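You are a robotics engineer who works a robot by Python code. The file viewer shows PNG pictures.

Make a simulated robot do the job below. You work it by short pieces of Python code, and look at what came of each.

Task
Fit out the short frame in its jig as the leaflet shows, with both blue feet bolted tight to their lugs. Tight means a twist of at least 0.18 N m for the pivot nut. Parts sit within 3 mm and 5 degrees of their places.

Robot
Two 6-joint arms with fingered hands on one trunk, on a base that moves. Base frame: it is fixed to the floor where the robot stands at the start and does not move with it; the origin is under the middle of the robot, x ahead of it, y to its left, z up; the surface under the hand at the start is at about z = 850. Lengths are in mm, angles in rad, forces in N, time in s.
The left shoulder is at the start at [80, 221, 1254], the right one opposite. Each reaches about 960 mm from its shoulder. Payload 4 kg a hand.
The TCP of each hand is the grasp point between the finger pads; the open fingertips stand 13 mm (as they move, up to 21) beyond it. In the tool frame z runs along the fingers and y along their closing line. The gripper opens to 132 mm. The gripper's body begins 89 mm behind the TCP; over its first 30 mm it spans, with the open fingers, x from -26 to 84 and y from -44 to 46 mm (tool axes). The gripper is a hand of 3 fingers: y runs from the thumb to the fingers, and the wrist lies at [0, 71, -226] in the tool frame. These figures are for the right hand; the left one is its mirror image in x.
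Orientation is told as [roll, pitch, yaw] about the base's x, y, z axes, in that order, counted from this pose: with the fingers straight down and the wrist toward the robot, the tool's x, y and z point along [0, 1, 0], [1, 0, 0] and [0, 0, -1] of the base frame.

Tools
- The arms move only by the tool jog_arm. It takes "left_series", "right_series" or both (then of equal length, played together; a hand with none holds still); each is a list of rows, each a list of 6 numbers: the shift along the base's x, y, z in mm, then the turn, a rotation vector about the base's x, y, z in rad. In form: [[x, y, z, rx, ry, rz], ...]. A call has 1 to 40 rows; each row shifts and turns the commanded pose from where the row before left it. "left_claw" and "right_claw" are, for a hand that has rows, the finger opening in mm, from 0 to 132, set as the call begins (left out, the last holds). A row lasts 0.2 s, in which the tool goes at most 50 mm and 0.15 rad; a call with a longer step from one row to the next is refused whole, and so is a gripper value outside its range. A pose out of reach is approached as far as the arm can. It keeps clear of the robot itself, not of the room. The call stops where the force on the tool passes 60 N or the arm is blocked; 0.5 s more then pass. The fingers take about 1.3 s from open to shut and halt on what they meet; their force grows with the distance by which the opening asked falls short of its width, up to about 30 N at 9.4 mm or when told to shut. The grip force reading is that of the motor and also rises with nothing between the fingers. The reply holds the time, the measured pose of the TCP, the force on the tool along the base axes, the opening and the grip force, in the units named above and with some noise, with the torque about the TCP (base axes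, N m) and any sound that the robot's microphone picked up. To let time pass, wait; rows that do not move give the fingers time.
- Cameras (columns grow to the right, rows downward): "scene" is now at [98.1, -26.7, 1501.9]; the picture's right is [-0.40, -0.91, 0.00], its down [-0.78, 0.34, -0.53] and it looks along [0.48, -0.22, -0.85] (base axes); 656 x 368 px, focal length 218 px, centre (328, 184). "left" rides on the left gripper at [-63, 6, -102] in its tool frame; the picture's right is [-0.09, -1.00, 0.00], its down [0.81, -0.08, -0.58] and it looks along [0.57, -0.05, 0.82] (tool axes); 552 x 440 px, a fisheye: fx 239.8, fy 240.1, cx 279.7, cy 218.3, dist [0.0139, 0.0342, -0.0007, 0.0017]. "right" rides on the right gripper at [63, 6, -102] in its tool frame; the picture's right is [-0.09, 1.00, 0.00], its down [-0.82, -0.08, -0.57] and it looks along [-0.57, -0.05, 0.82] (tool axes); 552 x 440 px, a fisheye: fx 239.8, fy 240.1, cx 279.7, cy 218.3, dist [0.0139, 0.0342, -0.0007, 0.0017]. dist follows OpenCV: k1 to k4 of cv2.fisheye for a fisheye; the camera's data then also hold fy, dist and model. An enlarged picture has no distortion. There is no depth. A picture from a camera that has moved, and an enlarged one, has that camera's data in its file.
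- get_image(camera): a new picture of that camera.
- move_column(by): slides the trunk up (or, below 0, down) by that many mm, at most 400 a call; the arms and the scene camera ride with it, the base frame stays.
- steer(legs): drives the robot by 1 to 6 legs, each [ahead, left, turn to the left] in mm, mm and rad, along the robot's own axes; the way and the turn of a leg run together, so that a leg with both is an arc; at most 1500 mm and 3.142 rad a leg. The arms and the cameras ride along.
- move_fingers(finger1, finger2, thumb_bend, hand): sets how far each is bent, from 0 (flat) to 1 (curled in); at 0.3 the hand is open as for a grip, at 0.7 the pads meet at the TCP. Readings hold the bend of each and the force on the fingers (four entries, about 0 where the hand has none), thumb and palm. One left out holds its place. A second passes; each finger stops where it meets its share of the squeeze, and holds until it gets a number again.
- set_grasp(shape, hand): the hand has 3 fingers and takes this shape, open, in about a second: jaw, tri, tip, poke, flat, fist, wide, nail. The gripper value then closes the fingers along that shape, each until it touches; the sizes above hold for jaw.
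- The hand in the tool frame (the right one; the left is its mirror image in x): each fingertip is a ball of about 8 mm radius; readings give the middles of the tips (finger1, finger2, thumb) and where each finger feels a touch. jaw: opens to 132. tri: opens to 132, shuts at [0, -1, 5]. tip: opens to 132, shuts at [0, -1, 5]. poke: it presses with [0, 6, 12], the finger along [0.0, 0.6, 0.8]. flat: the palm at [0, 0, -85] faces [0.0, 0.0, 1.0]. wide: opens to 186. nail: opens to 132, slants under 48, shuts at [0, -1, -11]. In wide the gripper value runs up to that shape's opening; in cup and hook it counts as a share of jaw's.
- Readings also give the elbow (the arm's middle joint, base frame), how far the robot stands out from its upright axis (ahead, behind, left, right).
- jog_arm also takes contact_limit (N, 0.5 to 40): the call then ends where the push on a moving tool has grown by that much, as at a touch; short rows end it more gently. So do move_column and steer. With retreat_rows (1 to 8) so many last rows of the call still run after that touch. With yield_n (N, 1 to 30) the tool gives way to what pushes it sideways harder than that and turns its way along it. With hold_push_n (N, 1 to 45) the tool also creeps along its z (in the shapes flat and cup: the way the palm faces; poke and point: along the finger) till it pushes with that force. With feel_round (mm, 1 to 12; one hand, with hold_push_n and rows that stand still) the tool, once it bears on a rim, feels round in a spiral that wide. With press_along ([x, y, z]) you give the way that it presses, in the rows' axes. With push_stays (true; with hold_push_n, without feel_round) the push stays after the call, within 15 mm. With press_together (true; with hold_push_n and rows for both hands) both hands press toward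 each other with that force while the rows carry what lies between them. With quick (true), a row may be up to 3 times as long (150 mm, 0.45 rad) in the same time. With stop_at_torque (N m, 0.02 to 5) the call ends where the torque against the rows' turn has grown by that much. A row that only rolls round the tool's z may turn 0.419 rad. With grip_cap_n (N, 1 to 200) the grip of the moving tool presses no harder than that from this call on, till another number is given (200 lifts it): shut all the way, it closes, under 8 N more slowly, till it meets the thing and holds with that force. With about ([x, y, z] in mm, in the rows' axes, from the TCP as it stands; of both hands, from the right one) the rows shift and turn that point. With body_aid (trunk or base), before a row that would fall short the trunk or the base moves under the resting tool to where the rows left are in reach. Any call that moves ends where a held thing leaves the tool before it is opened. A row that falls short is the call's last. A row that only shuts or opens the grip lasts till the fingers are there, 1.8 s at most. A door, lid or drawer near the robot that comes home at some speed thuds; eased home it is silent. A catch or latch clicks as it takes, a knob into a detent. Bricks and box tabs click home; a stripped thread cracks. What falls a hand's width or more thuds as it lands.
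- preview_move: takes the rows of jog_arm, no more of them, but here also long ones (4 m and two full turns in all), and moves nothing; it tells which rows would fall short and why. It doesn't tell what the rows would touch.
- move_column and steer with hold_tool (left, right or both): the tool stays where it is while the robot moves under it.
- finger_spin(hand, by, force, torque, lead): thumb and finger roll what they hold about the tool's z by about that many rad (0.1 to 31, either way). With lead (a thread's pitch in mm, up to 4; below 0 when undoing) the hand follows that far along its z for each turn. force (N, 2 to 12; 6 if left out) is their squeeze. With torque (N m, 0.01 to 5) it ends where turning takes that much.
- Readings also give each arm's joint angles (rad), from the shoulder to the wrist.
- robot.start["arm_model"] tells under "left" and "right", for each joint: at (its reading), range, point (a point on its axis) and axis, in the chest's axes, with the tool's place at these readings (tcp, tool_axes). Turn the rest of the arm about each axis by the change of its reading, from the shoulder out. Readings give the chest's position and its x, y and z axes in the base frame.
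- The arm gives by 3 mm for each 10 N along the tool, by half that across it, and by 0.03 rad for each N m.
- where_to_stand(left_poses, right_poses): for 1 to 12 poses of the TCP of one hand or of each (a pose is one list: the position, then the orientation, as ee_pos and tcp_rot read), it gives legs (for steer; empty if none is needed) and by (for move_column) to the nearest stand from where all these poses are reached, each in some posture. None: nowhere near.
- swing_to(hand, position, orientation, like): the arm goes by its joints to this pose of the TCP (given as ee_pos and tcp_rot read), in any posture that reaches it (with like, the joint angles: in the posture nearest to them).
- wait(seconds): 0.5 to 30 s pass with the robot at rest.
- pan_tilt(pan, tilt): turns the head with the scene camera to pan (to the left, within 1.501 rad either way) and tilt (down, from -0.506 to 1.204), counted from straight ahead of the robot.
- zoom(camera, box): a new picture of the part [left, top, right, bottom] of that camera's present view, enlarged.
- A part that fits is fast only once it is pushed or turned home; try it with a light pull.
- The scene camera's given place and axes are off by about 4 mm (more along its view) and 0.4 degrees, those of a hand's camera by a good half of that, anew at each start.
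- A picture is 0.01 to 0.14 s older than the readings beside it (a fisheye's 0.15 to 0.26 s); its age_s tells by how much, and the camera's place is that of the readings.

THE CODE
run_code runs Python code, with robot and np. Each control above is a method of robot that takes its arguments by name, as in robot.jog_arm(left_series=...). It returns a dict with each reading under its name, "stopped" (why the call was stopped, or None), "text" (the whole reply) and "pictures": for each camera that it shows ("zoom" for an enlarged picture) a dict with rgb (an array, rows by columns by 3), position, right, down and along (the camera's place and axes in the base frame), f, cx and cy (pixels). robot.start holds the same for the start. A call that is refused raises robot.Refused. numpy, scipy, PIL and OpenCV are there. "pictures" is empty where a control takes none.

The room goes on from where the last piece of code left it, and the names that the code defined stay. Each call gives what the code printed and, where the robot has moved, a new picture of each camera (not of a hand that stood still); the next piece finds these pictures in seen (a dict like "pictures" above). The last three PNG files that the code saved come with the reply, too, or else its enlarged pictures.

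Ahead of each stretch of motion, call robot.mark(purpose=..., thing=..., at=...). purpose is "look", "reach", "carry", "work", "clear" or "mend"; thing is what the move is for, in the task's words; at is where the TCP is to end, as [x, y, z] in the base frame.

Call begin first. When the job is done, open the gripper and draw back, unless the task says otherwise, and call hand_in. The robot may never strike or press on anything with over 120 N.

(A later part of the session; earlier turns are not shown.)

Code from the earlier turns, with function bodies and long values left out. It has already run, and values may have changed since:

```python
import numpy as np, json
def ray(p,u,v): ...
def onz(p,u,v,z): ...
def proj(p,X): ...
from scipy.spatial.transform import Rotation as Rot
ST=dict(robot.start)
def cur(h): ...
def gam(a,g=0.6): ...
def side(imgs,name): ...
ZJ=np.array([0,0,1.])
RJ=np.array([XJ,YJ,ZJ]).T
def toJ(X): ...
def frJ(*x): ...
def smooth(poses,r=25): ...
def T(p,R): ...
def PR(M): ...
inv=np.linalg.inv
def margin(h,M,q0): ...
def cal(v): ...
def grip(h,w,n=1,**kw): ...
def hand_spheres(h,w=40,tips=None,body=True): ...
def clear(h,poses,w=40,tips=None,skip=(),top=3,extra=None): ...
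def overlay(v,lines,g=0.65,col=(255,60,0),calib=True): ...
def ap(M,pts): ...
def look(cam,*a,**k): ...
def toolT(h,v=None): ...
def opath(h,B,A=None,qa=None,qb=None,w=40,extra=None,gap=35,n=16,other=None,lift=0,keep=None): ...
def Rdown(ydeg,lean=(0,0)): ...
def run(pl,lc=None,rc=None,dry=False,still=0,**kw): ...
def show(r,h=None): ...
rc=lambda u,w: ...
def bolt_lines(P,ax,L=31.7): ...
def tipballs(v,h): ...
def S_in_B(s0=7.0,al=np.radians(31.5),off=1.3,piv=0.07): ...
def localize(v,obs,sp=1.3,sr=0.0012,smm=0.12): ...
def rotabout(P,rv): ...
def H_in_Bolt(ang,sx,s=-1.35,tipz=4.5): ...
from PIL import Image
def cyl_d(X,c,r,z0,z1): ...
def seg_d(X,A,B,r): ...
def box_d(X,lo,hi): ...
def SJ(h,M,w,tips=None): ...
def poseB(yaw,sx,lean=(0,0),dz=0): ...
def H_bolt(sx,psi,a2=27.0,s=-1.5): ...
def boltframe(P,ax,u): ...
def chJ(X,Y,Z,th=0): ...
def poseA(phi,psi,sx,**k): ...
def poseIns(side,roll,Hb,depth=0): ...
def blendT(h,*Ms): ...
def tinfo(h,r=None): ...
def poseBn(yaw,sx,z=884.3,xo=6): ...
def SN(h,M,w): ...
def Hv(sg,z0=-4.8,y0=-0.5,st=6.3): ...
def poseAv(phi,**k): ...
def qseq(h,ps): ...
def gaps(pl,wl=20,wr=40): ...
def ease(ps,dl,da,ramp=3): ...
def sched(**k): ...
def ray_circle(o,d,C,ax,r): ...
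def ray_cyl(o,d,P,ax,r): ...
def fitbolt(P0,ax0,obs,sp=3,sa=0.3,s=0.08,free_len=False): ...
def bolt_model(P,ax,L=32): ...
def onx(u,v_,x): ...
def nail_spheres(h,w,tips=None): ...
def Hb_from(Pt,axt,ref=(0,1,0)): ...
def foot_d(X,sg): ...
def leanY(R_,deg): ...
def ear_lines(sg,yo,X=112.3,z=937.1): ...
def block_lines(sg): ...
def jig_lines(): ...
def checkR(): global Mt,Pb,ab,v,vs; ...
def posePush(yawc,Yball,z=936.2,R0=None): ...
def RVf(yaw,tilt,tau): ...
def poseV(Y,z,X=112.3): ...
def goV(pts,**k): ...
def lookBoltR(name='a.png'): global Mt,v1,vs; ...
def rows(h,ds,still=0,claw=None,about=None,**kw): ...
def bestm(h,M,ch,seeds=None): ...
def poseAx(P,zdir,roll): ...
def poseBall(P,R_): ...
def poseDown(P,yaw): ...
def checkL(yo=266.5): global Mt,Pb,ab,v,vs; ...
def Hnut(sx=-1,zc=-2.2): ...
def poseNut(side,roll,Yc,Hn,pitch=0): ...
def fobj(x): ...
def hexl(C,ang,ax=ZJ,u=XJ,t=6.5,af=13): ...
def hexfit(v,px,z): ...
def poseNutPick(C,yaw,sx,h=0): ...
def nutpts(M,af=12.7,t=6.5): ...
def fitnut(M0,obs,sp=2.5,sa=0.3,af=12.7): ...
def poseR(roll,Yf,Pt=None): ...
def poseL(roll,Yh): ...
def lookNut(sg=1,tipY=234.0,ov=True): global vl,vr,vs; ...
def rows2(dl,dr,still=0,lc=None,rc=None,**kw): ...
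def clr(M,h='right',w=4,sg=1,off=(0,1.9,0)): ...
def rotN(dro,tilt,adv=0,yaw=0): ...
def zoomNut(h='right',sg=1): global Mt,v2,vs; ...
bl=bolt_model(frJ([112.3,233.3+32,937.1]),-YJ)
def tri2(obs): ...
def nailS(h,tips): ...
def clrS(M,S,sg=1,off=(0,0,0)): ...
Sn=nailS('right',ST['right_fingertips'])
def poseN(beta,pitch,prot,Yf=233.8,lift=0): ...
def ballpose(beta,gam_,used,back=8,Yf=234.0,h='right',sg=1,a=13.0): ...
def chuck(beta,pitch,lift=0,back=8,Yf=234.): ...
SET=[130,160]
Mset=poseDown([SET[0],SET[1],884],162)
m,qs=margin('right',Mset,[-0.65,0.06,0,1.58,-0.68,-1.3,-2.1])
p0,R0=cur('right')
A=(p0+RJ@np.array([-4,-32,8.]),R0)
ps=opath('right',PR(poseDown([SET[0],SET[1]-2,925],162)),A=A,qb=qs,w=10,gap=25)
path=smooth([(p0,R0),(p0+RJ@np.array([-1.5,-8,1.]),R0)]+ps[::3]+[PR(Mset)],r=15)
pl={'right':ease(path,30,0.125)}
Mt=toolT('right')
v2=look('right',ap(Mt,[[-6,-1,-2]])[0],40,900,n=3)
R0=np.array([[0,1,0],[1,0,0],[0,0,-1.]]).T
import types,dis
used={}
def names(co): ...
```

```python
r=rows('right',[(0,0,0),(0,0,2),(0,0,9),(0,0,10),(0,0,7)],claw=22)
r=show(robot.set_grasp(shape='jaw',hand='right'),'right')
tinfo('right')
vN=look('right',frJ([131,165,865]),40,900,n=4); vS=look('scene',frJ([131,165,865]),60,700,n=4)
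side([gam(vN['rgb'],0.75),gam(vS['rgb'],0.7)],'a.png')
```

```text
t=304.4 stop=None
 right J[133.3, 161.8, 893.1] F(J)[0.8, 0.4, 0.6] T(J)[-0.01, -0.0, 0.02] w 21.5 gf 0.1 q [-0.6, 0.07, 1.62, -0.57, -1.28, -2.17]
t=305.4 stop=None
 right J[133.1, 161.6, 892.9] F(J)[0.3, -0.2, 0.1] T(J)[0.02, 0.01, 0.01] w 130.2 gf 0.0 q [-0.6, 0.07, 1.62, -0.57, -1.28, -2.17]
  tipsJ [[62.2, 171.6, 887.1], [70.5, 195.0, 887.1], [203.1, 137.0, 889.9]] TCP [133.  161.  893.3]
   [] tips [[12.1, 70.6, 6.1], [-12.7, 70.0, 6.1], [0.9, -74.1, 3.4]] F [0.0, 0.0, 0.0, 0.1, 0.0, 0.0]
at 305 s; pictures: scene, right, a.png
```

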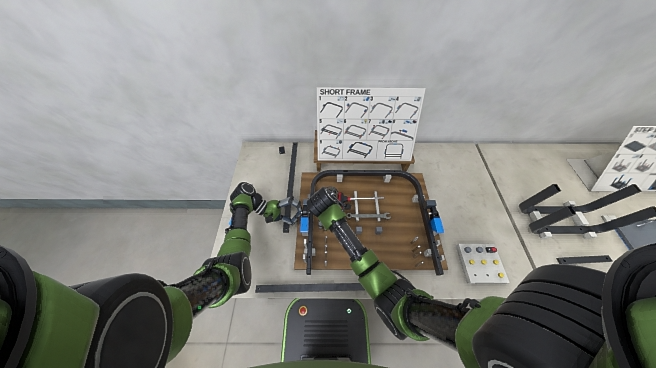

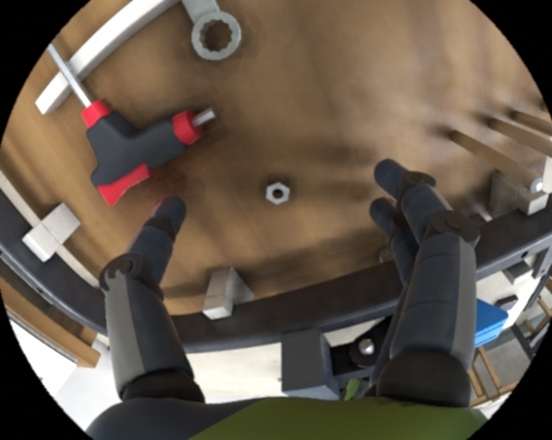

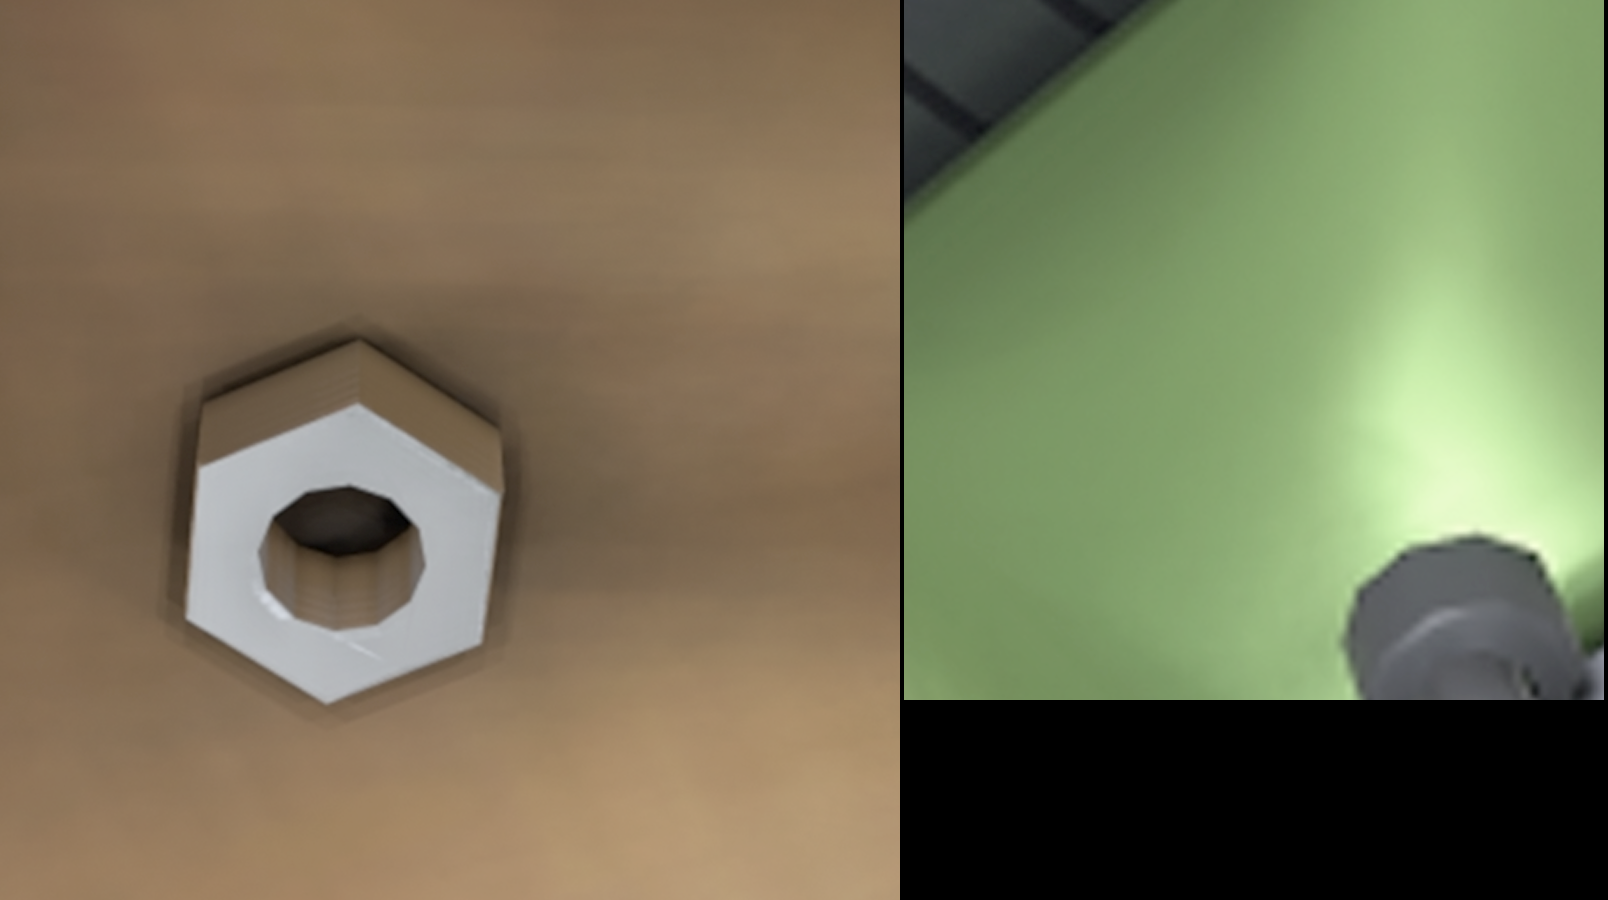

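```python
px=[(358,404),(499,492),(483,641),(329,703),(186,617),(199,468)]
C2,ang2=hexfit(vN,px,867.5)
cN=cal(vN)
for top,bot in(((358,404),(359,340)),((499,492),(501,429)),((199,468),(204,406))):
    Pt=onz(cN,*top,867.5); best=min(np.arange(3,9,0.05),key=lambda t:np.linalg.norm(proj(cN,Pt-ZJ*t)-bot)); print('t',round(best,2))
vB=look('right',frJ([112.3,236,937]),45,900,n=4)
side([overlay(vB,ear_lines(1,265.3)[3:4]+bl[-1:],g=0.5),gam(vB['rgb'],0.5)],'a.png')
```

```text
centre [137.5  166.82 867.5 ] r [7.38 7.42 7.49 7.48 7.49 7.46] flat normal -28.4
t 6.3
t 5.95
t 5.9
at 305 s; pictures: a.png
```

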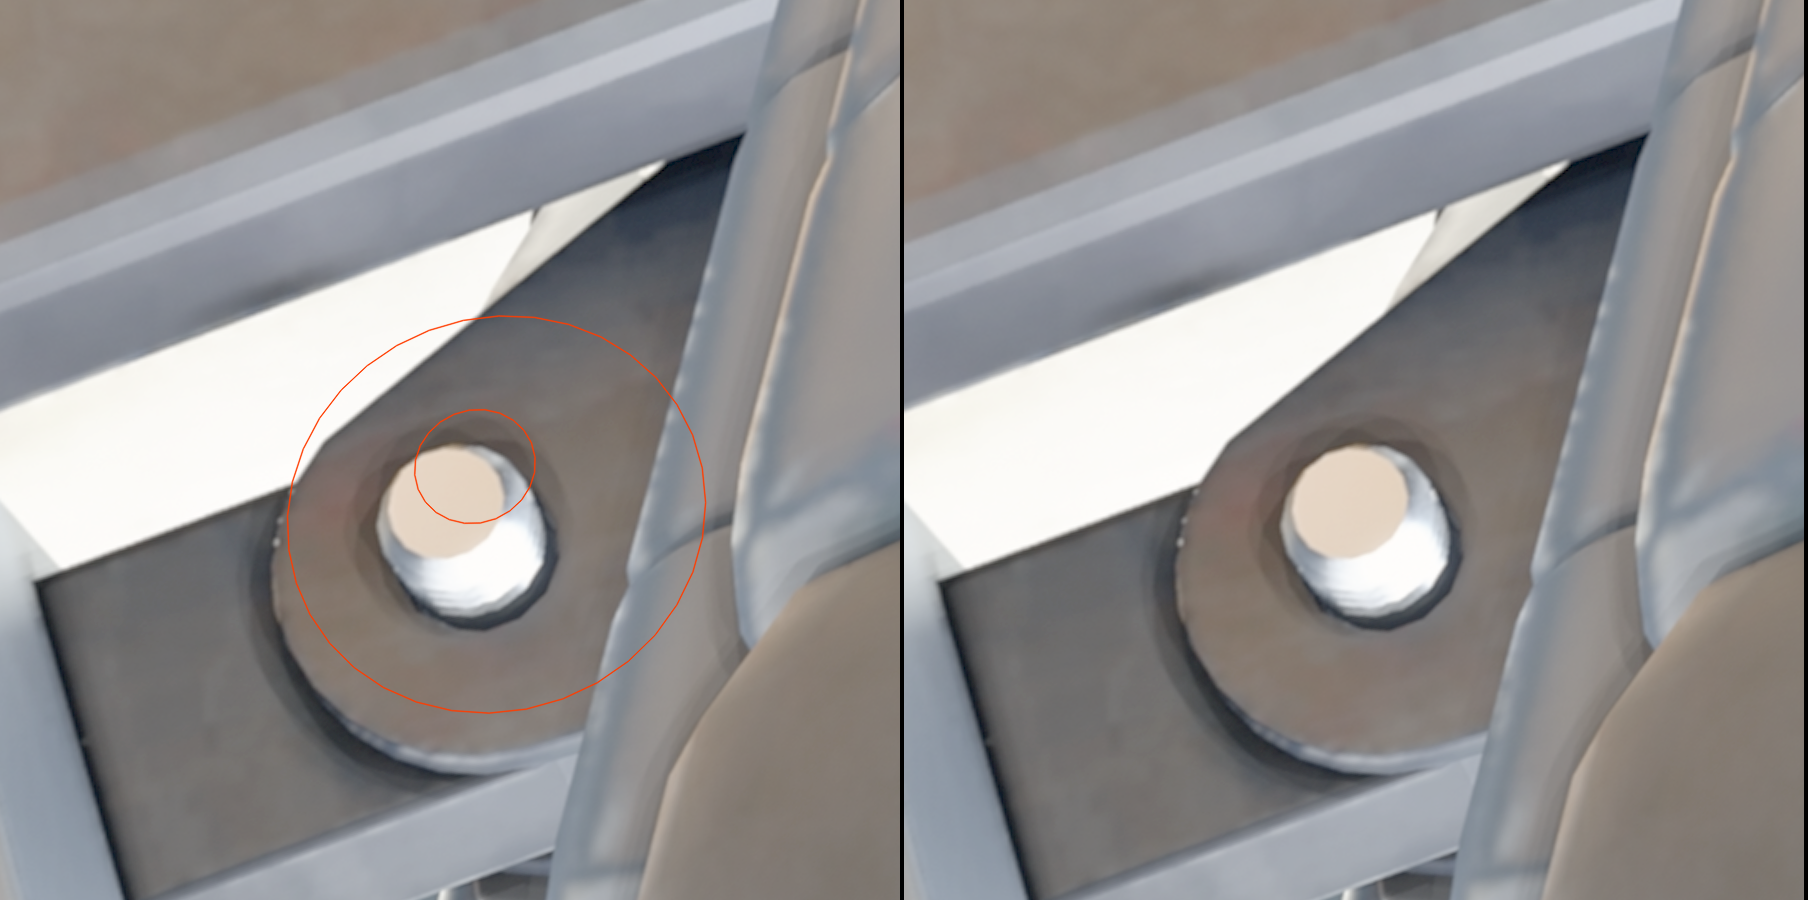

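```python
def chuckPick(C,yaw,h,zs=861,tilt=0.):
    Rm=Rdown(yaw)@Rot.from_rotvec([np.radians(tilt),0,0]).as_matrix()
    return T(frJ([C[0],C[1],zs+h])-Rm@np.array([0,2.65,13.]),Rm)
Mp=chuckPick(C2,151.6,12); print(toJ(Mp[:3,3]))
robot.mark(purpose='reach',thing='pivot nut',at=chuckPick(C2,151.6,0)[:3,3].round(0).tolist())
Mc=toolT('right'); pm,Rm_=cur('right')
tgt=(pm+Mp[:3,3]-Mc[:3,3],Mp[:3,:3]@Mc[:3,:3].T@Rm_)
pl={'right':ease([(pm,Rm_),tgt],4,0.05)}; print(len(pl['right']))
r=run(pl,rc=15,still=3)
tinfo('right')
vN=look('right',frJ([C2[0],C2[1],866]),50,900,n=3); Mt=toolT('right')
Image.fromarray(overlay(vN,hexl(frJ([C2[0],C2[1],864.25]),ang2)+tipballs(cal(vN),'right'),g=0.75)).save('a.png')
```

```text
[139.83 165.56 886.  ]
8
 right: 7 rows, ik err 0.0000, margins [1.25 0.54 0.96 2.23 0.65 0.84], end q [-0.62  0.13  0.    1.52 -0.63 -1.36 -1.98], elbow zmin 1114
t=308.0 stop=None
 right J[140.2, 164.3, 885.3] F(J)[-0.4, -0.2, -0.2] T(J)[-0.02, -0.0, 0.0] w 15.7 gf 0.1 q [-0.62, 0.12, 1.54, -0.63, -1.36, -1.99]
  right J [140.2 164.3 885.3]  miss(J) [ 0.3 -1.9 -0.3] rot miss [-2. -1.  7.]
  tipsJ [[122.7, 159.9, 882.2], [134.5, 180.1, 881.9], [150.1, 158.2, 883.6]] TCP [140.2 164.4 885.9]
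   [] tips [[12.2, 13.3, 3.6], [-11.2, 12.4, 3.9], [0.8, -11.6, 2.3]] F [0.0, 0.0, 0.0, 0.1, 0.0, 0.0]
at 308 s; pictures: scene, right, a.png
```

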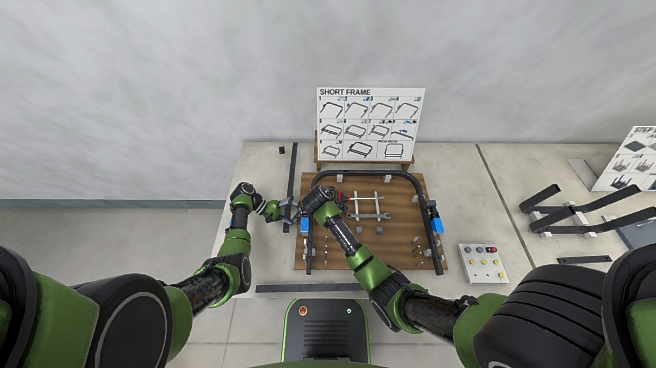

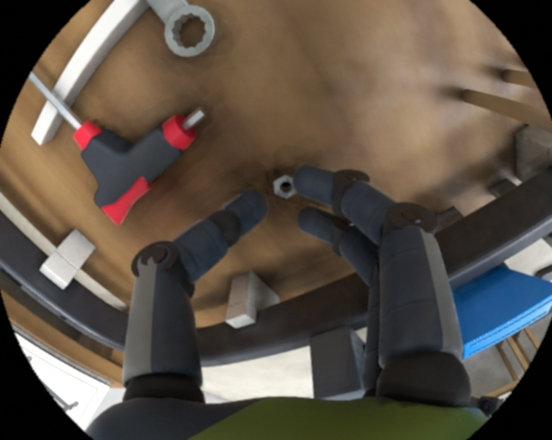

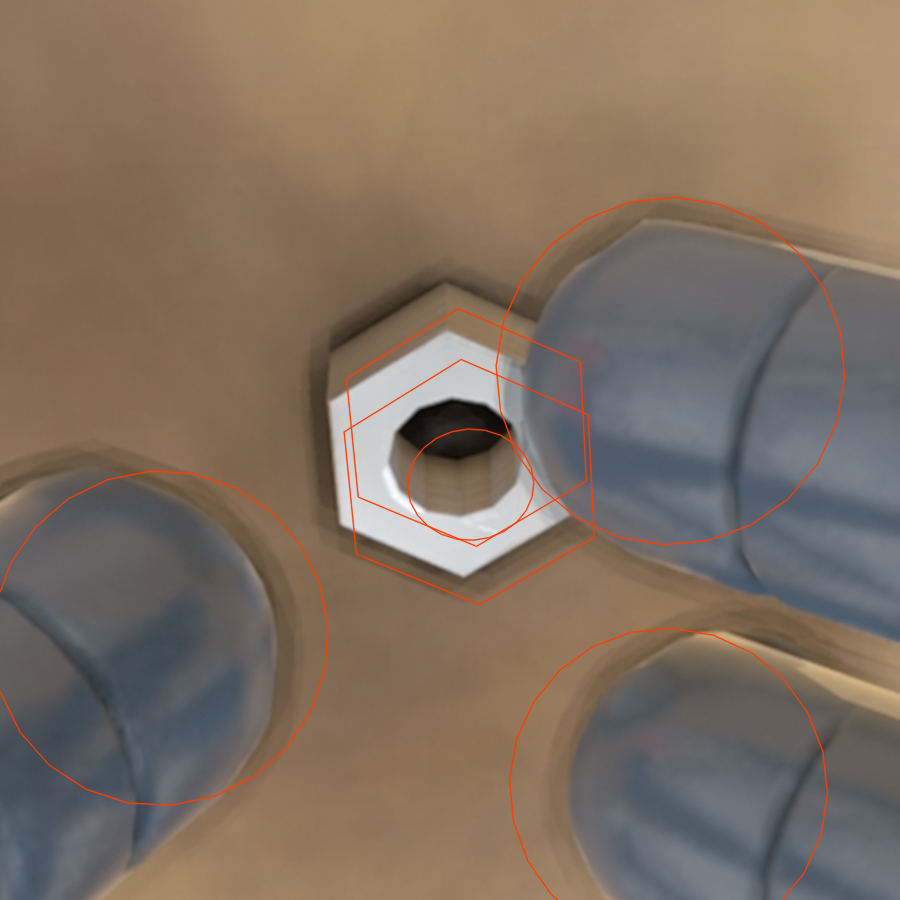

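```python
r=show(robot.wait(seconds=0.5),'right'); tinfo('right')
vN=look('right',frJ([C2[0],C2[1],866]),60,900,n=4); Mt=toolT('right')
Image.fromarray(overlay(vN,hexl(frJ([C2[0],C2[1],864.25]),ang2)+tipballs(cal(vN),'right'),g=0.75)).save('a.png')
vW=look('right',ap(Mt,[[0,0,-15]])[0],130,1000,n=2); Image.fromarray(gam(vW['rgb'],0.6)).save('b.png')
```

```text
t=308.5 stop=None
 right J[140.2, 164.3, 885.3] F(J)[0.6, 0.2, -0.5] T(J)[0.04, -0.0, 0.0] w 14.4 gf 0.1 q [-0.62, 0.12, 1.54, -0.63, -1.36, -1.99]
  tipsJ [[121.0, 160.7, 880.4], [132.1, 182.2, 880.5], [154.3, 157.1, 881.8]] TCP [140.2 164.4 885.8]
   [] tips [[12.3, 15.2, 5.4], [-11.9, 15.5, 5.3], [-0.2, -15.9, 4.0]] F [0.0, 0.1, 0.0, 0.1, 0.0, 0.0]
at 309 s; pictures: scene, a.png, b.png
```

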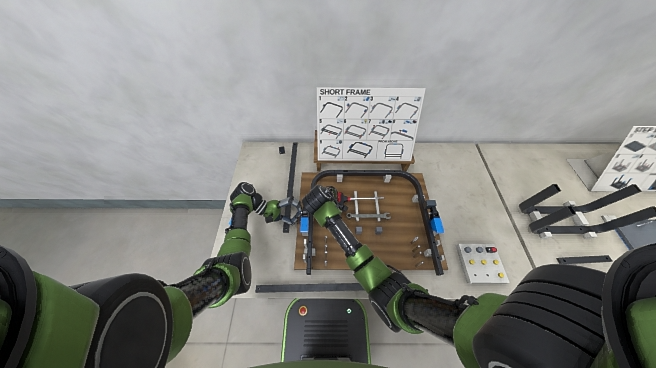

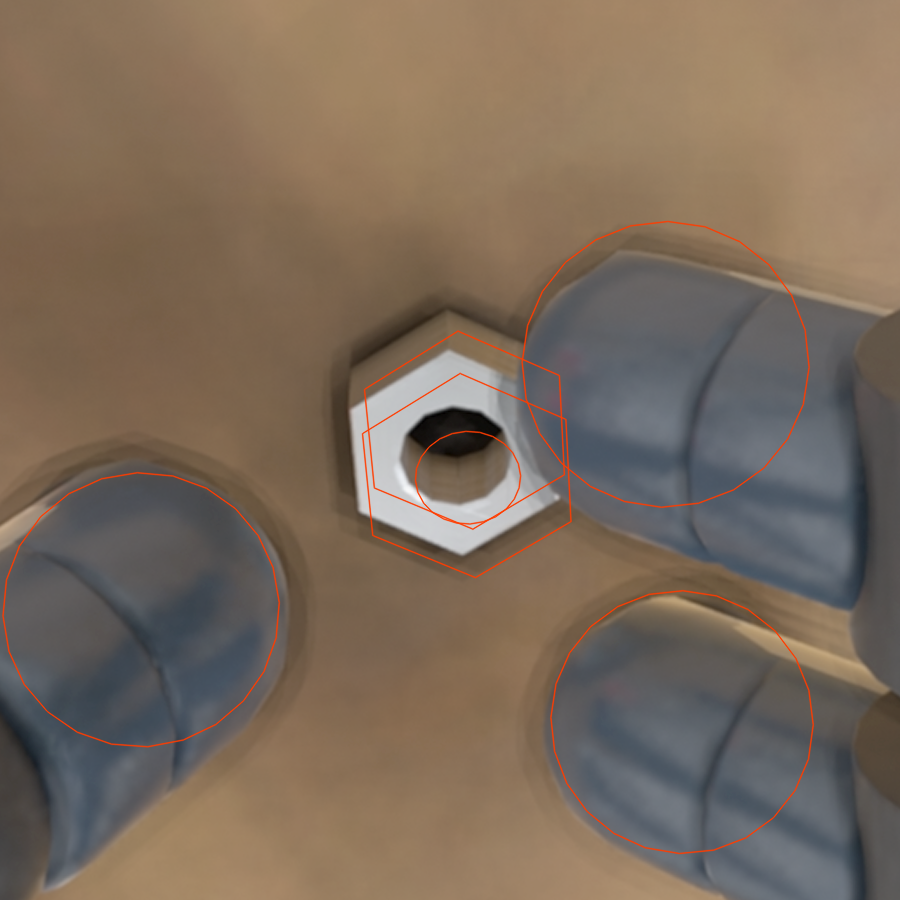

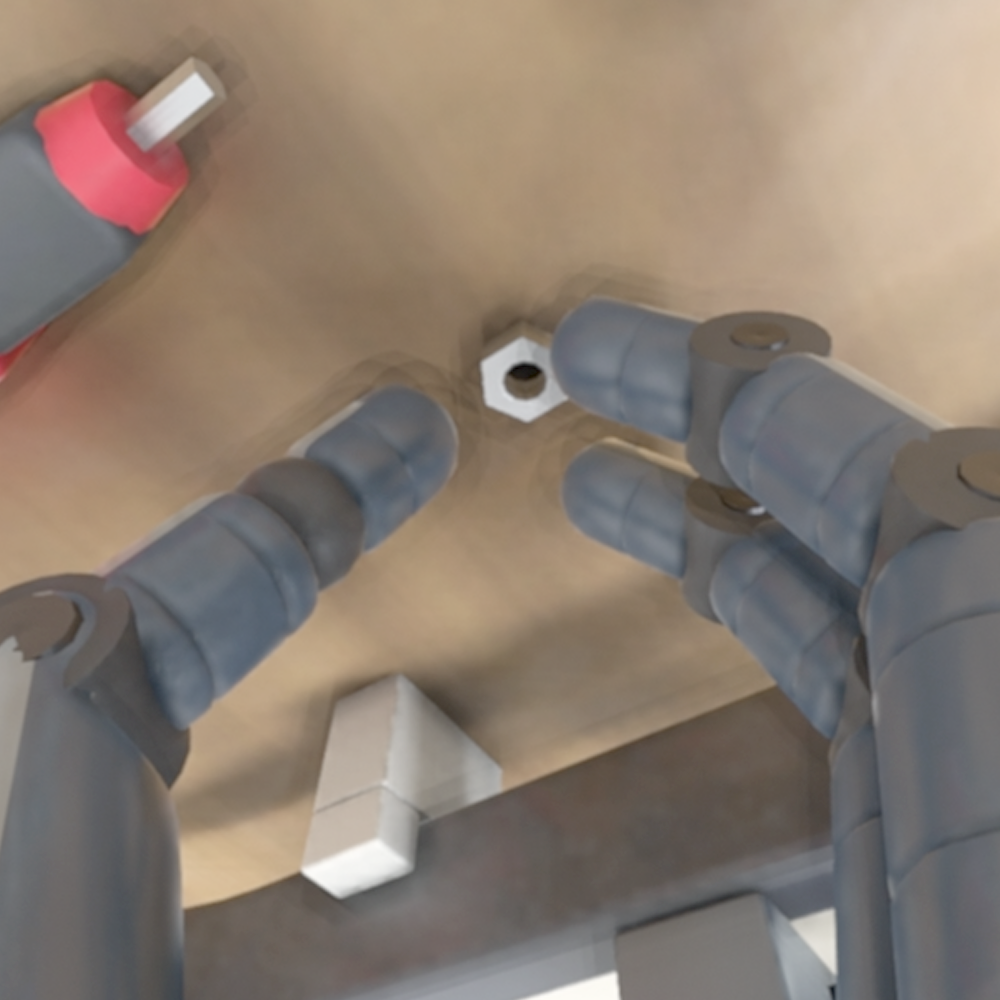

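```python
cN=cal(vN); Pp=np.array([toJ(onz(cN,u,w,867.4)) for u,w in [(449,350),(350,409),(359,512),(463,555),(560,498)]])
C2b=(Pp[0]+Pp[3]+Pp[1]+Pp[4])/4; print(C2b.round(2),np.linalg.norm(Pp-C2b,axis=1).round(2))
cW=cal(vW); Mi=inv(Mt)
for name,px,xx in (('DIP1',(758,335),19.5),('DIP2',(733,500),-4.5),('thumb IP',(303,525),0)):
    o,d=ray(cW,*px); o=ap(Mi,[o])[0]; d=Mi[:3,:3]@d; print(name,(o+d*(xx-o[0])/d[0]).round(1))
Mp=chuckPick(C2b,151.6,1.5,tilt=-2.0)
Mc=toolT('right'); pm,Rm_=cur('right')
tgt=(pm+Mp[:3,3]-Mc[:3,3],Mp[:3,:3]@Mc[:3,:3].T@Rm_); print(RJ.T@(tgt[0]-pm))
mid=(pm+(tgt[0]-pm)*[1,1,0.4],tgt[1])
r=run({'right':[(pm,Rm_),mid,tgt]})
r=rows('right',[(0,0,-1.5)]*4,contact_limit=5)
tinfo('right')
vN=look('right',frJ([C2b[0],C2b[1],866]),50,900,n=3); Mt=toolT('right')
Image.fromarray(overlay(vN,hexl(frJ([C2b[0],C2b[1],864.25]),ang2),g=0.7)).save('a.png')
```

```text
[137.25 165.   867.4 ] [7.41 7.52 7.58 7.49 7.5 ]
DIP1 [ 19.5  30.6 -10.9]
DIP2 [ -4.5  29.6 -10. ]
thumb IP [  0.  -26.4 -14.8]
[ -0.2   -0.87 -10.42]
 right: 2 rows, ik err 0.0000, margins [1.25 0.59 1.04 2.23 0.65 1.  ], end q [-0.6   0.14  0.    1.49 -0.6  -1.34 -1.99], elbow zmin 1118
t=309.5 stop=None
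 right J[139.1, 163.7, 877.4] F(J)[-0.5, -0.8, 3.7] T(J)[-0.05, -0.07, -0.06] w 15.0 gf 0.0 q [-0.6, 0.13, 1.51, -0.6, -1.35, -1.99]
  right J [139.1 163.7 877.4]  miss(J) [-0.9  0.3  2.5] rot miss [ 3. -3. -5.]
t=310.8 stop=stopped in row 4 (right hand): the force on the tool changed by as much as was asked; the commanded pose now lies on the row's line, as far along as the tool got
 right J[139.3, 164.1, 877.8] F(J)[-2.4, -1.3, 4.2] T(J)[-0.03, -0.02, -0.01] w 13.8 gf 0.0 q [-0.6, 0.14, 1.51, -0.6, -1.35, -1.99]
  >> stopped in row 4 (right hand): the force on the tool changed by as much as was asked; the commanded pose now lies on the row's line, as far along as the tool got
  tipsJ [[120.4, 160.5, 873.0], [131.1, 181.8, 873.5], [153.7, 156.6, 873.3]] TCP [139.8 164.  877.9]
   ['right_touch: [-, -, [-0.5, -17.2, 14.8]]'] tips [[12.3, 15.2, 5.4], [-11.5, 16.1, 4.9], [-0.2, -15.9, 4.0]] F [0.0, 0.0, 0.0, 0.0, 4.5, 0.0]
at 311 s; pictures: scene, right, a.png
```

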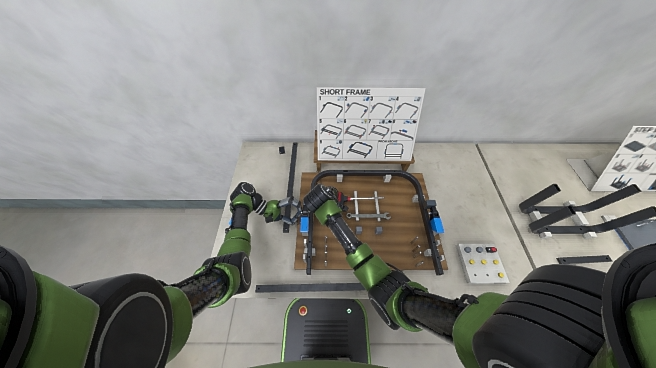

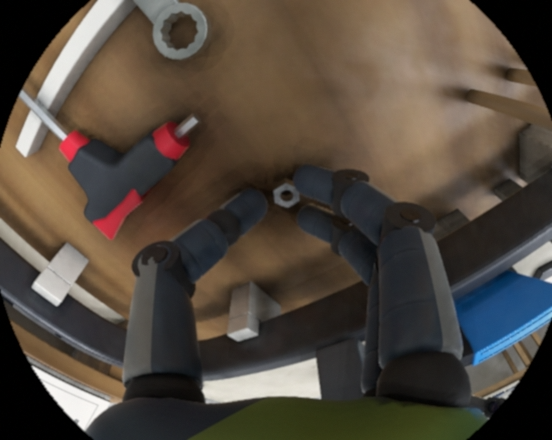

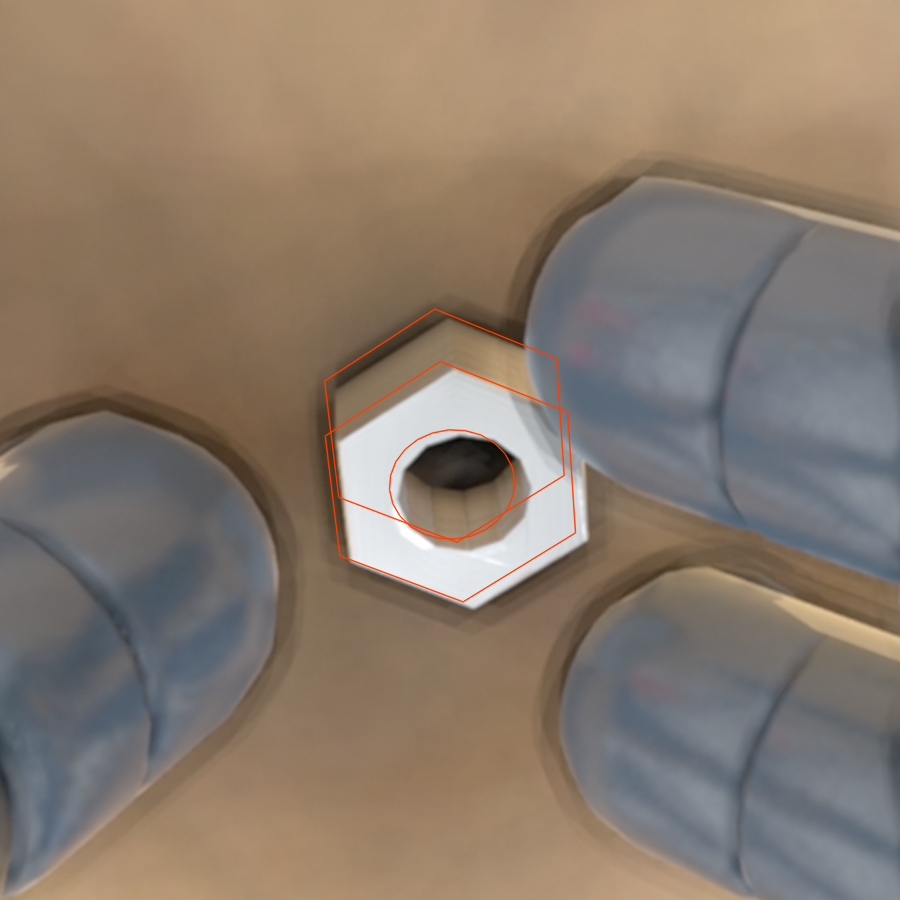

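```python
r=grip('right',0,n=2,grip_cap_n=6)
tinfo('right')
Mt=toolT('right'); vN=look('right',ap(Mt,[[0,2,12]])[0],44,900,n=3)
Image.fromarray(gam(vN['rgb'],0.7)).save('a.png')
```

```text
t=312.1 stop=None
 right J[139.0, 164.0, 878.2] F(J)[0.2, -0.4, 5.7] T(J)[-0.02, -0.01, 0.05] w 0.0 gf 6.1 q [-0.6, 0.13, 1.51, -0.6, -1.35, -1.99]
  tips [[11.6, 6.1, 4.5], [-12.0, 6.0, 4.4], [-0.5, -4.7, 1.8]] forces [2.4, 2.2, 0.0, 0.1, 6.4, 0.0]
  tipsJ [[128.3, 156.9, 874.1], [139.8, 177.6, 874.3], [143.7, 162.3, 876.5]] TCP [139.4 164.1 878.4]
   ['right_touch: [[6.8, 3.0, 10.9], [-6.4, 4.2, 11.4], [0.1, -3.2, 9.3]]'] tips [[11.6, 6.1, 4.5], [-12.0, 6.0, 4.4], [-0.5, -4.7, 1.8]] F [2.4, 2.2, 0.0, 0.1, 6.4, 0.0]
at 312 s; pictures: scene, right, a.png
```

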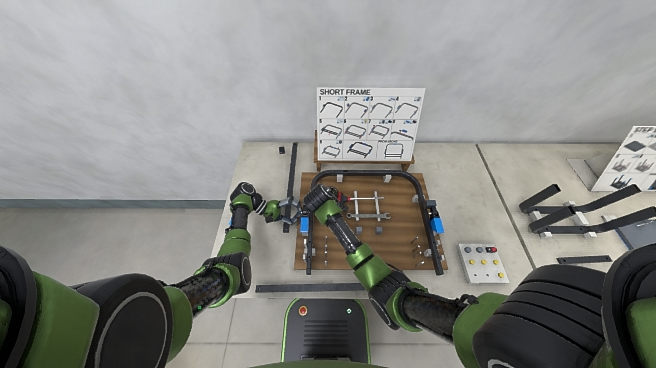

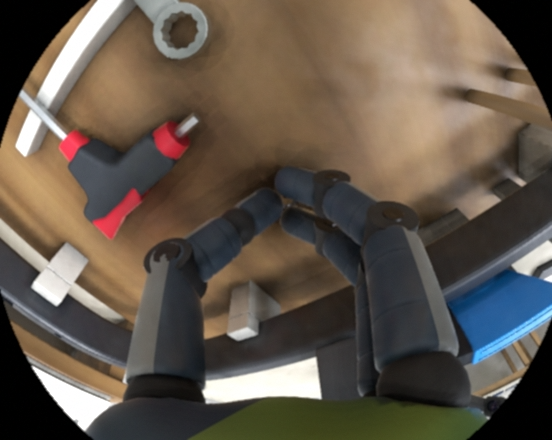

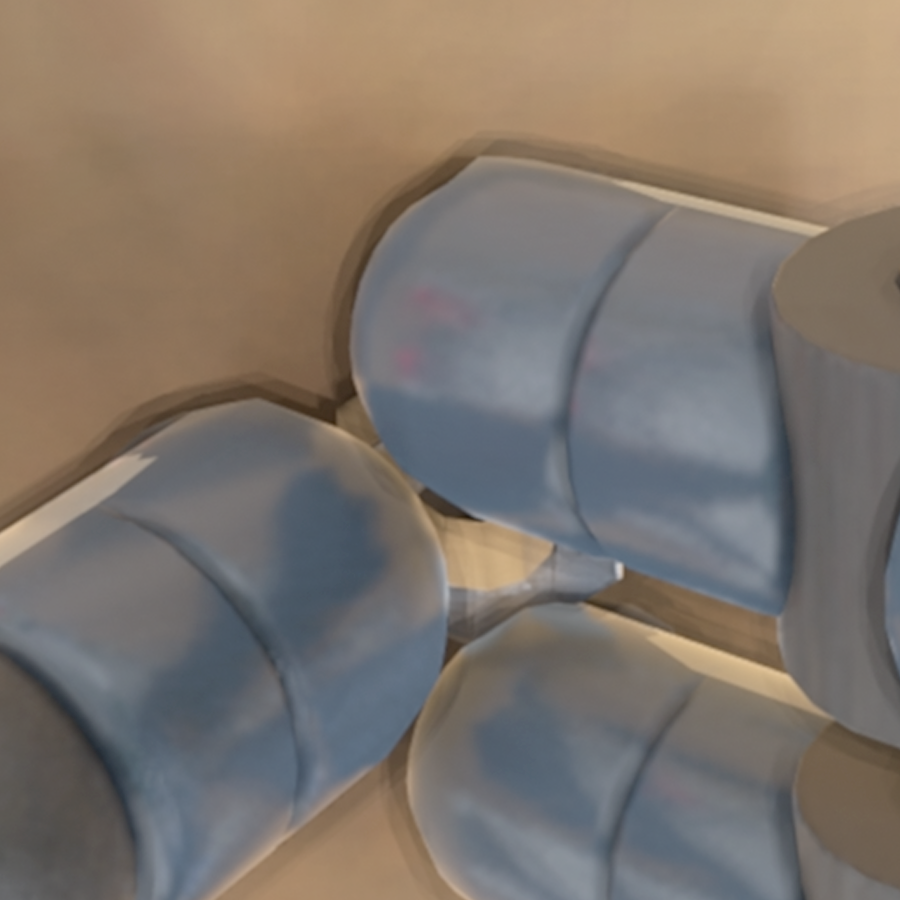

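```python
robot.mark(purpose='carry',thing='pivot nut',at=frJ([112,222,937]).round(0).tolist())
r=rows('right',[(0,0,1.5),(0,0,2),(0,0,4),(0,0,6)],still=2)
tinfo('right')
Mt=toolT('right'); vN=look('right',ap(Mt,[[0,2,12]])[0],60,900,n=3)
Image.fromarray(gam(vN['rgb'],0.7)).save('a.png')
```

```text
t=313.5 stop=None
 right J[138.6, 164.8, 890.6] F(J)[-0.2, 0.4, 0.3] T(J)[-0.01, 0.03, 0.0] w 0.0 gf 5.7 q [-0.6, 0.13, 1.55, -0.59, -1.38, -2.01]
  tipsJ [[129.2, 155.6, 886.7], [140.2, 177.8, 887.1], [142.5, 162.7, 888.2]] TCP [138.8 164.3 890.7]
   ['right_touch: [[7.2, 1.4, 9.3], [-7.5, 2.8, 9.7], -]'] tips [[12.2, 4.1, 4.1], [-12.6, 5.1, 3.8], [-0.4, -4.1, 2.3]] F [1.9, 1.9, 0.0, 0.1, 0.1, 0.0]
at 313 s; pictures: scene, right, a.png
```

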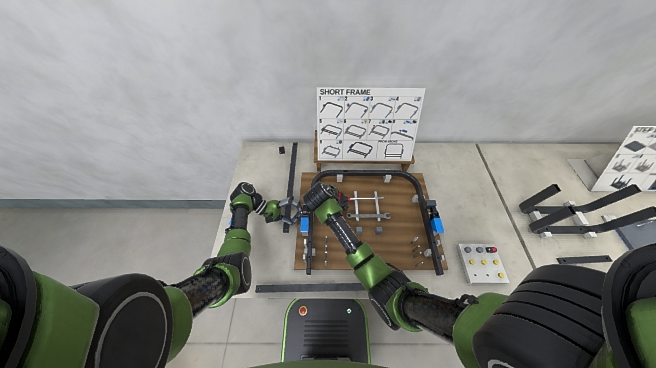

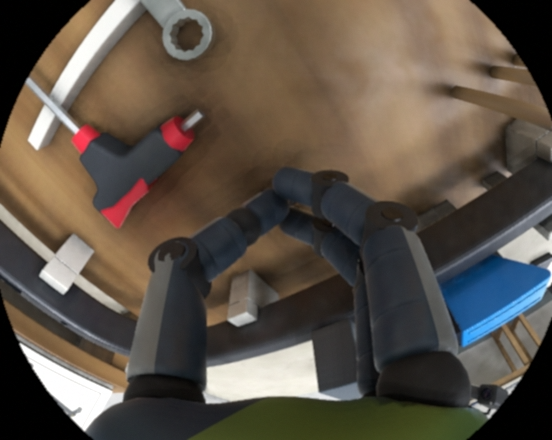

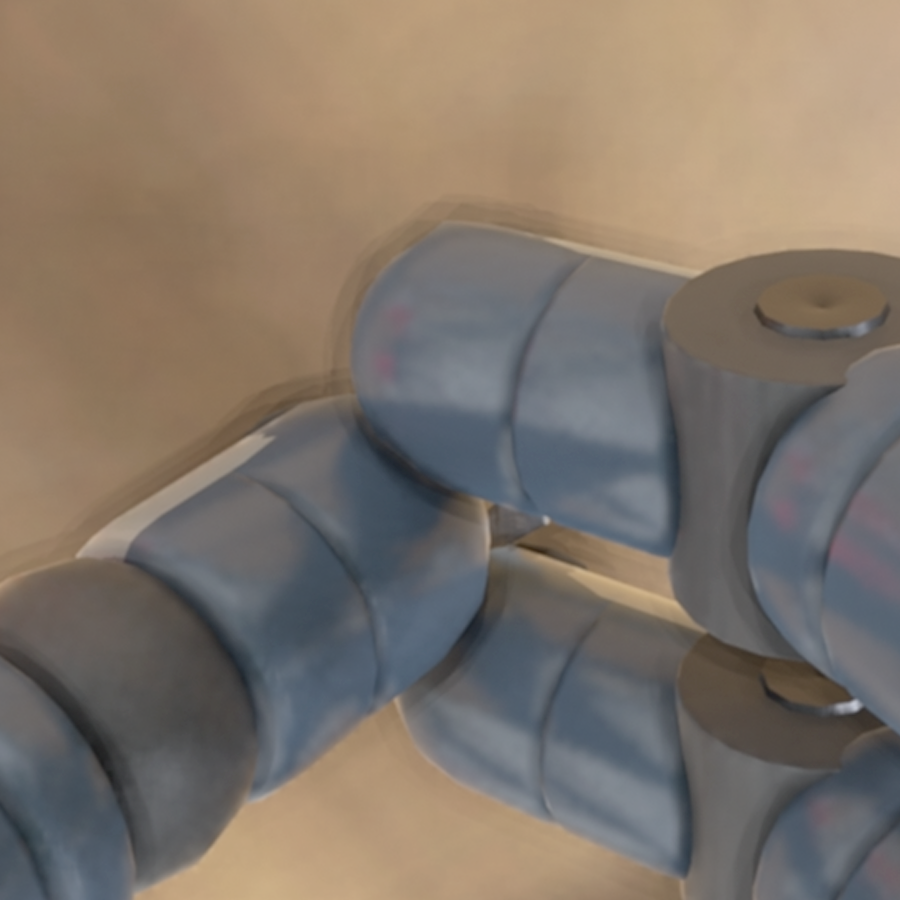

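```python
cW=cal(vN); Mi=inv(Mt)
for name,px,xx in (('DIP1',(822,305),19.7),('thumb IP',(115,690),-0.3),('nut corner',(547,521),-3.75),('thumb ball',(352,530),-0.4),('f1 ball',(485,362),12.2)):
    o,d=ray(cW,*px); o=ap(Mi,[o])[0]; d=Mi[:3,:3]@d; print(name,(o+d*(xx-o[0])/d[0]).round(1))
def jawS(h,tips):
    S_=[]
    for k,tp in enumerate(tips):
        tp=np.array(tp,float)
        if k<2:
            a=np.radians(np.interp(tp[1],[4,15.3,70],[50,43,-10])); dip=tp+22*np.array([0,np.sin(a),-np.cos(a)]); pip=np.array([tp[0],np.interp(tp[1],[4,15,70],[41,47,56]),np.interp(tp[1],[4,15,70],[-41,-42,-50])]); base=np.array([tp[0],32,-90.]); rr=((8,8.3),(8.8,10),(11.5,13))
        else:
            a=np.radians(np.interp(-tp[1],[4,16,74],[37,30,-15])); dip=tp+21.5*np.array([0,-np.sin(a),-np.cos(a)]); pip=np.array([0,-np.interp(-tp[1],[4,16,74],[38,45,56]),-43.]); base=np.array([0,-34,-90.]); rr=((8.3,8.6),(9,10.5),(12,13))
        P_=[tp,dip,pip,base]
        for i,n in enumerate((5,5,4)):
            for s in np.linspace(0,1,n,endpoint=False): S_.append(np.r_[P_[i]+(P_[i+1]-P_[i])*s,rr[i][0]+(rr[i][1]-rr[i][0])*s])
    return np.vstack([S_,hand_spheres(h,4)[42:]])
Sj=jawS('right',ST['right_fingertips']); print(Sj[[5,33]].round(1))
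NF=np.array([0,2.0,16.])
def poseC(beta,pitch,lift,Yf,sg=1,nf=None):
    R_=poseAx([0,0,0],[0,sg,0],beta)[:3,:3]@Rot.from_rotvec([0,-sg*np.radians(pitch),0]).as_matrix()@Rot.from_rotvec([np.radians(lift),0,0]).as_matrix()
    return T(frJ([112.3,sg*Yf,937.1])-R_@(NF if nf is None else nf),R_)
for beta in(45,55,65,75,90): print(beta,[(l,clrS(poseC(beta,0,l,234),Sj)[0].round(1).tolist()) for l in(-4,0,4,8)],[round(margin('right',poseC(beta,0,4,234),[-0.19,0.04,0,1.46,0.8,-1.65,-0.85])[0],2)])
```

```text
DIP1 [ 19.7  21.8 -11.2]
thumb IP [ -0.3 -16.9 -11.5]
nut corner [-3.8  8.   8.5]
thumb ball [-0.4 -4.2  3.7]
f1 ball [12.2  4.8  0.3]
[[ 12.2  20.9 -10.1   8.8]
 [ -0.4 -17.  -14.9   9. ]]
45 [(-4, [11.0, -0.2, 1.0]), (0, [10.9, 0.4, 2.0]), (4, [10.7, 1.0, 3.1]), (8, [10.5, 1.5, 4.0])] [np.float64(0.18)]
55 [(-4, [11.0, 1.8, 0.1]), (0, [10.9, 2.4, 1.3]), (4, [10.7, 2.6, 2.4]), (8, [10.5, 1.7, 3.5])] [np.float64(0.27)]
65 [(-4, [11.0, 3.8, -0.5]), (0, [10.9, 3.3, 0.7]), (4, [10.7, 2.6, 2.0]), (8, [10.5, 2.0, 3.1])] [np.float64(0.36)]
75 [(-4, [11.0, 3.5, -0.9]), (0, [10.9, 3.2, 0.4]), (4, [10.7, 2.9, 1.7]), (8, [10.5, 2.5, 2.9])] [np.float64(0.46)]
90 [(-4, [8.4, 3.6, -1.1]), (0, [9.2, 3.6, 0.2]), (4, [10.0, 3.5, 1.5]), (8, [10.5, 3.4, 2.8])] [np.float64(0.51)]
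at 313 s; pictures: none, as the robot has not moved
```

```python
Mg=poseC(58,0,4,221)
m,qs=margin('right',Mg,[-0.19,0.04,0,1.46,0.8,-1.65,-0.85]); print(m,qs.round(2))
Mpre=poseC(58,0,4,195); Mpre[2,3]+=4
ps=opath('right',PR(Mpre),qb=qs,w=10,gap=25)
path=smooth(ps[::3]+[PR(Mg)],r=15)
pl={'right':ease(path,24,0.125)}
print(len(pl['right']),[ (clrS(T(*k),Sj)[0].min().round(0),round(clrS(T(*k),Sj)[1])) for k in pl['right']])
print(clear('right',pl['right'][:-3],w=4))
r=run(pl,still=3)
tinfo('right')
Mt=toolT('right'); print('nut front',toJ(ap(Mt,[NF])[0]).round(2))
vs=look('scene',frJ([112,228,937]),60,900,n=6); vr=look('right',frJ([112,232,937]),80,900,n=3)
side([overlay(vr,ear_lines(1,265.3)+bl[-1:],g=0.5),overlay(vs,bl[-1:],g=0.5)],'a.png')
```

```text
0.27015466160282076 [-0.08  0.19  0.    1.15  0.86 -1.74 -1.28]
22 [(np.float64(18.0), 971), (np.float64(20.0), 973), (np.float64(22.0), 976), (np.float64(24.0), 977), (np.float64(26.0), 976), (np.float64(25.0), 972), (np.float64(25.0), 966), (np.float64(25.0), 959), (np.float64(25.0), 951), (np.float64(26.0), 943), (np.float64(28.0), 936), (np.float64(29.0), 928), (np.float64(30.0), 923), (np.float64(30.0), 919), (np.float64(30.0), 916), (np.float64(29.0), 915), (np.float64(30.0), 915), (np.float64(32.0), 912), (np.float64(33.0), 906), (np.float64(25.0), 900), (np.float64(16.0), 898), (np.float64(10.0), 897)]
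 clear right [('board', (16.0, 0, 0)), ('caps', (16.0, 18, 43)), ('tubeL', (19.5, 0, 24))]
16.0
 right: 21 rows, ik err 0.0000, margins [1.27 0.6  1.   2.   0.12 0.97], end q [-0.08  0.19  0.    1.15  0.86 -1.74 -1.28], elbow zmin 1119
t=318.3 stop=None
 right J[111.8, 204.8, 935.4] F(J)[0.5, 0.2, -0.2] T(J)[-0.0, -0.04, 0.0] w 0.0 gf 6.6 q [-0.08, 0.18, 1.16, 0.86, -1.74, -1.27]
  right J [111.8 204.8 935.4]  miss(J) [-0.  -0.1 -1. ] rot miss [ 0.  0. -2.]
  tipsJ [[103.9, 208.4, 944.6], [125.5, 208.2, 932.3], [110.3, 206.1, 931.1]] TCP [112.2 204.  934.9]
   ['right_touch: [[8.0, 2.1, 8.1], [-7.1, 1.2, 8.7], -]'] tips [[12.2, 4.1, 4.1], [-12.6, 5.1, 3.8], [-0.4, -4.1, 2.3]] F [1.9, 1.9, 0.1, 0.0, 0.0, 0.1]
nut front [112.73 220.15 935.65]
at 318 s; pictures: scene, right, a.png
```

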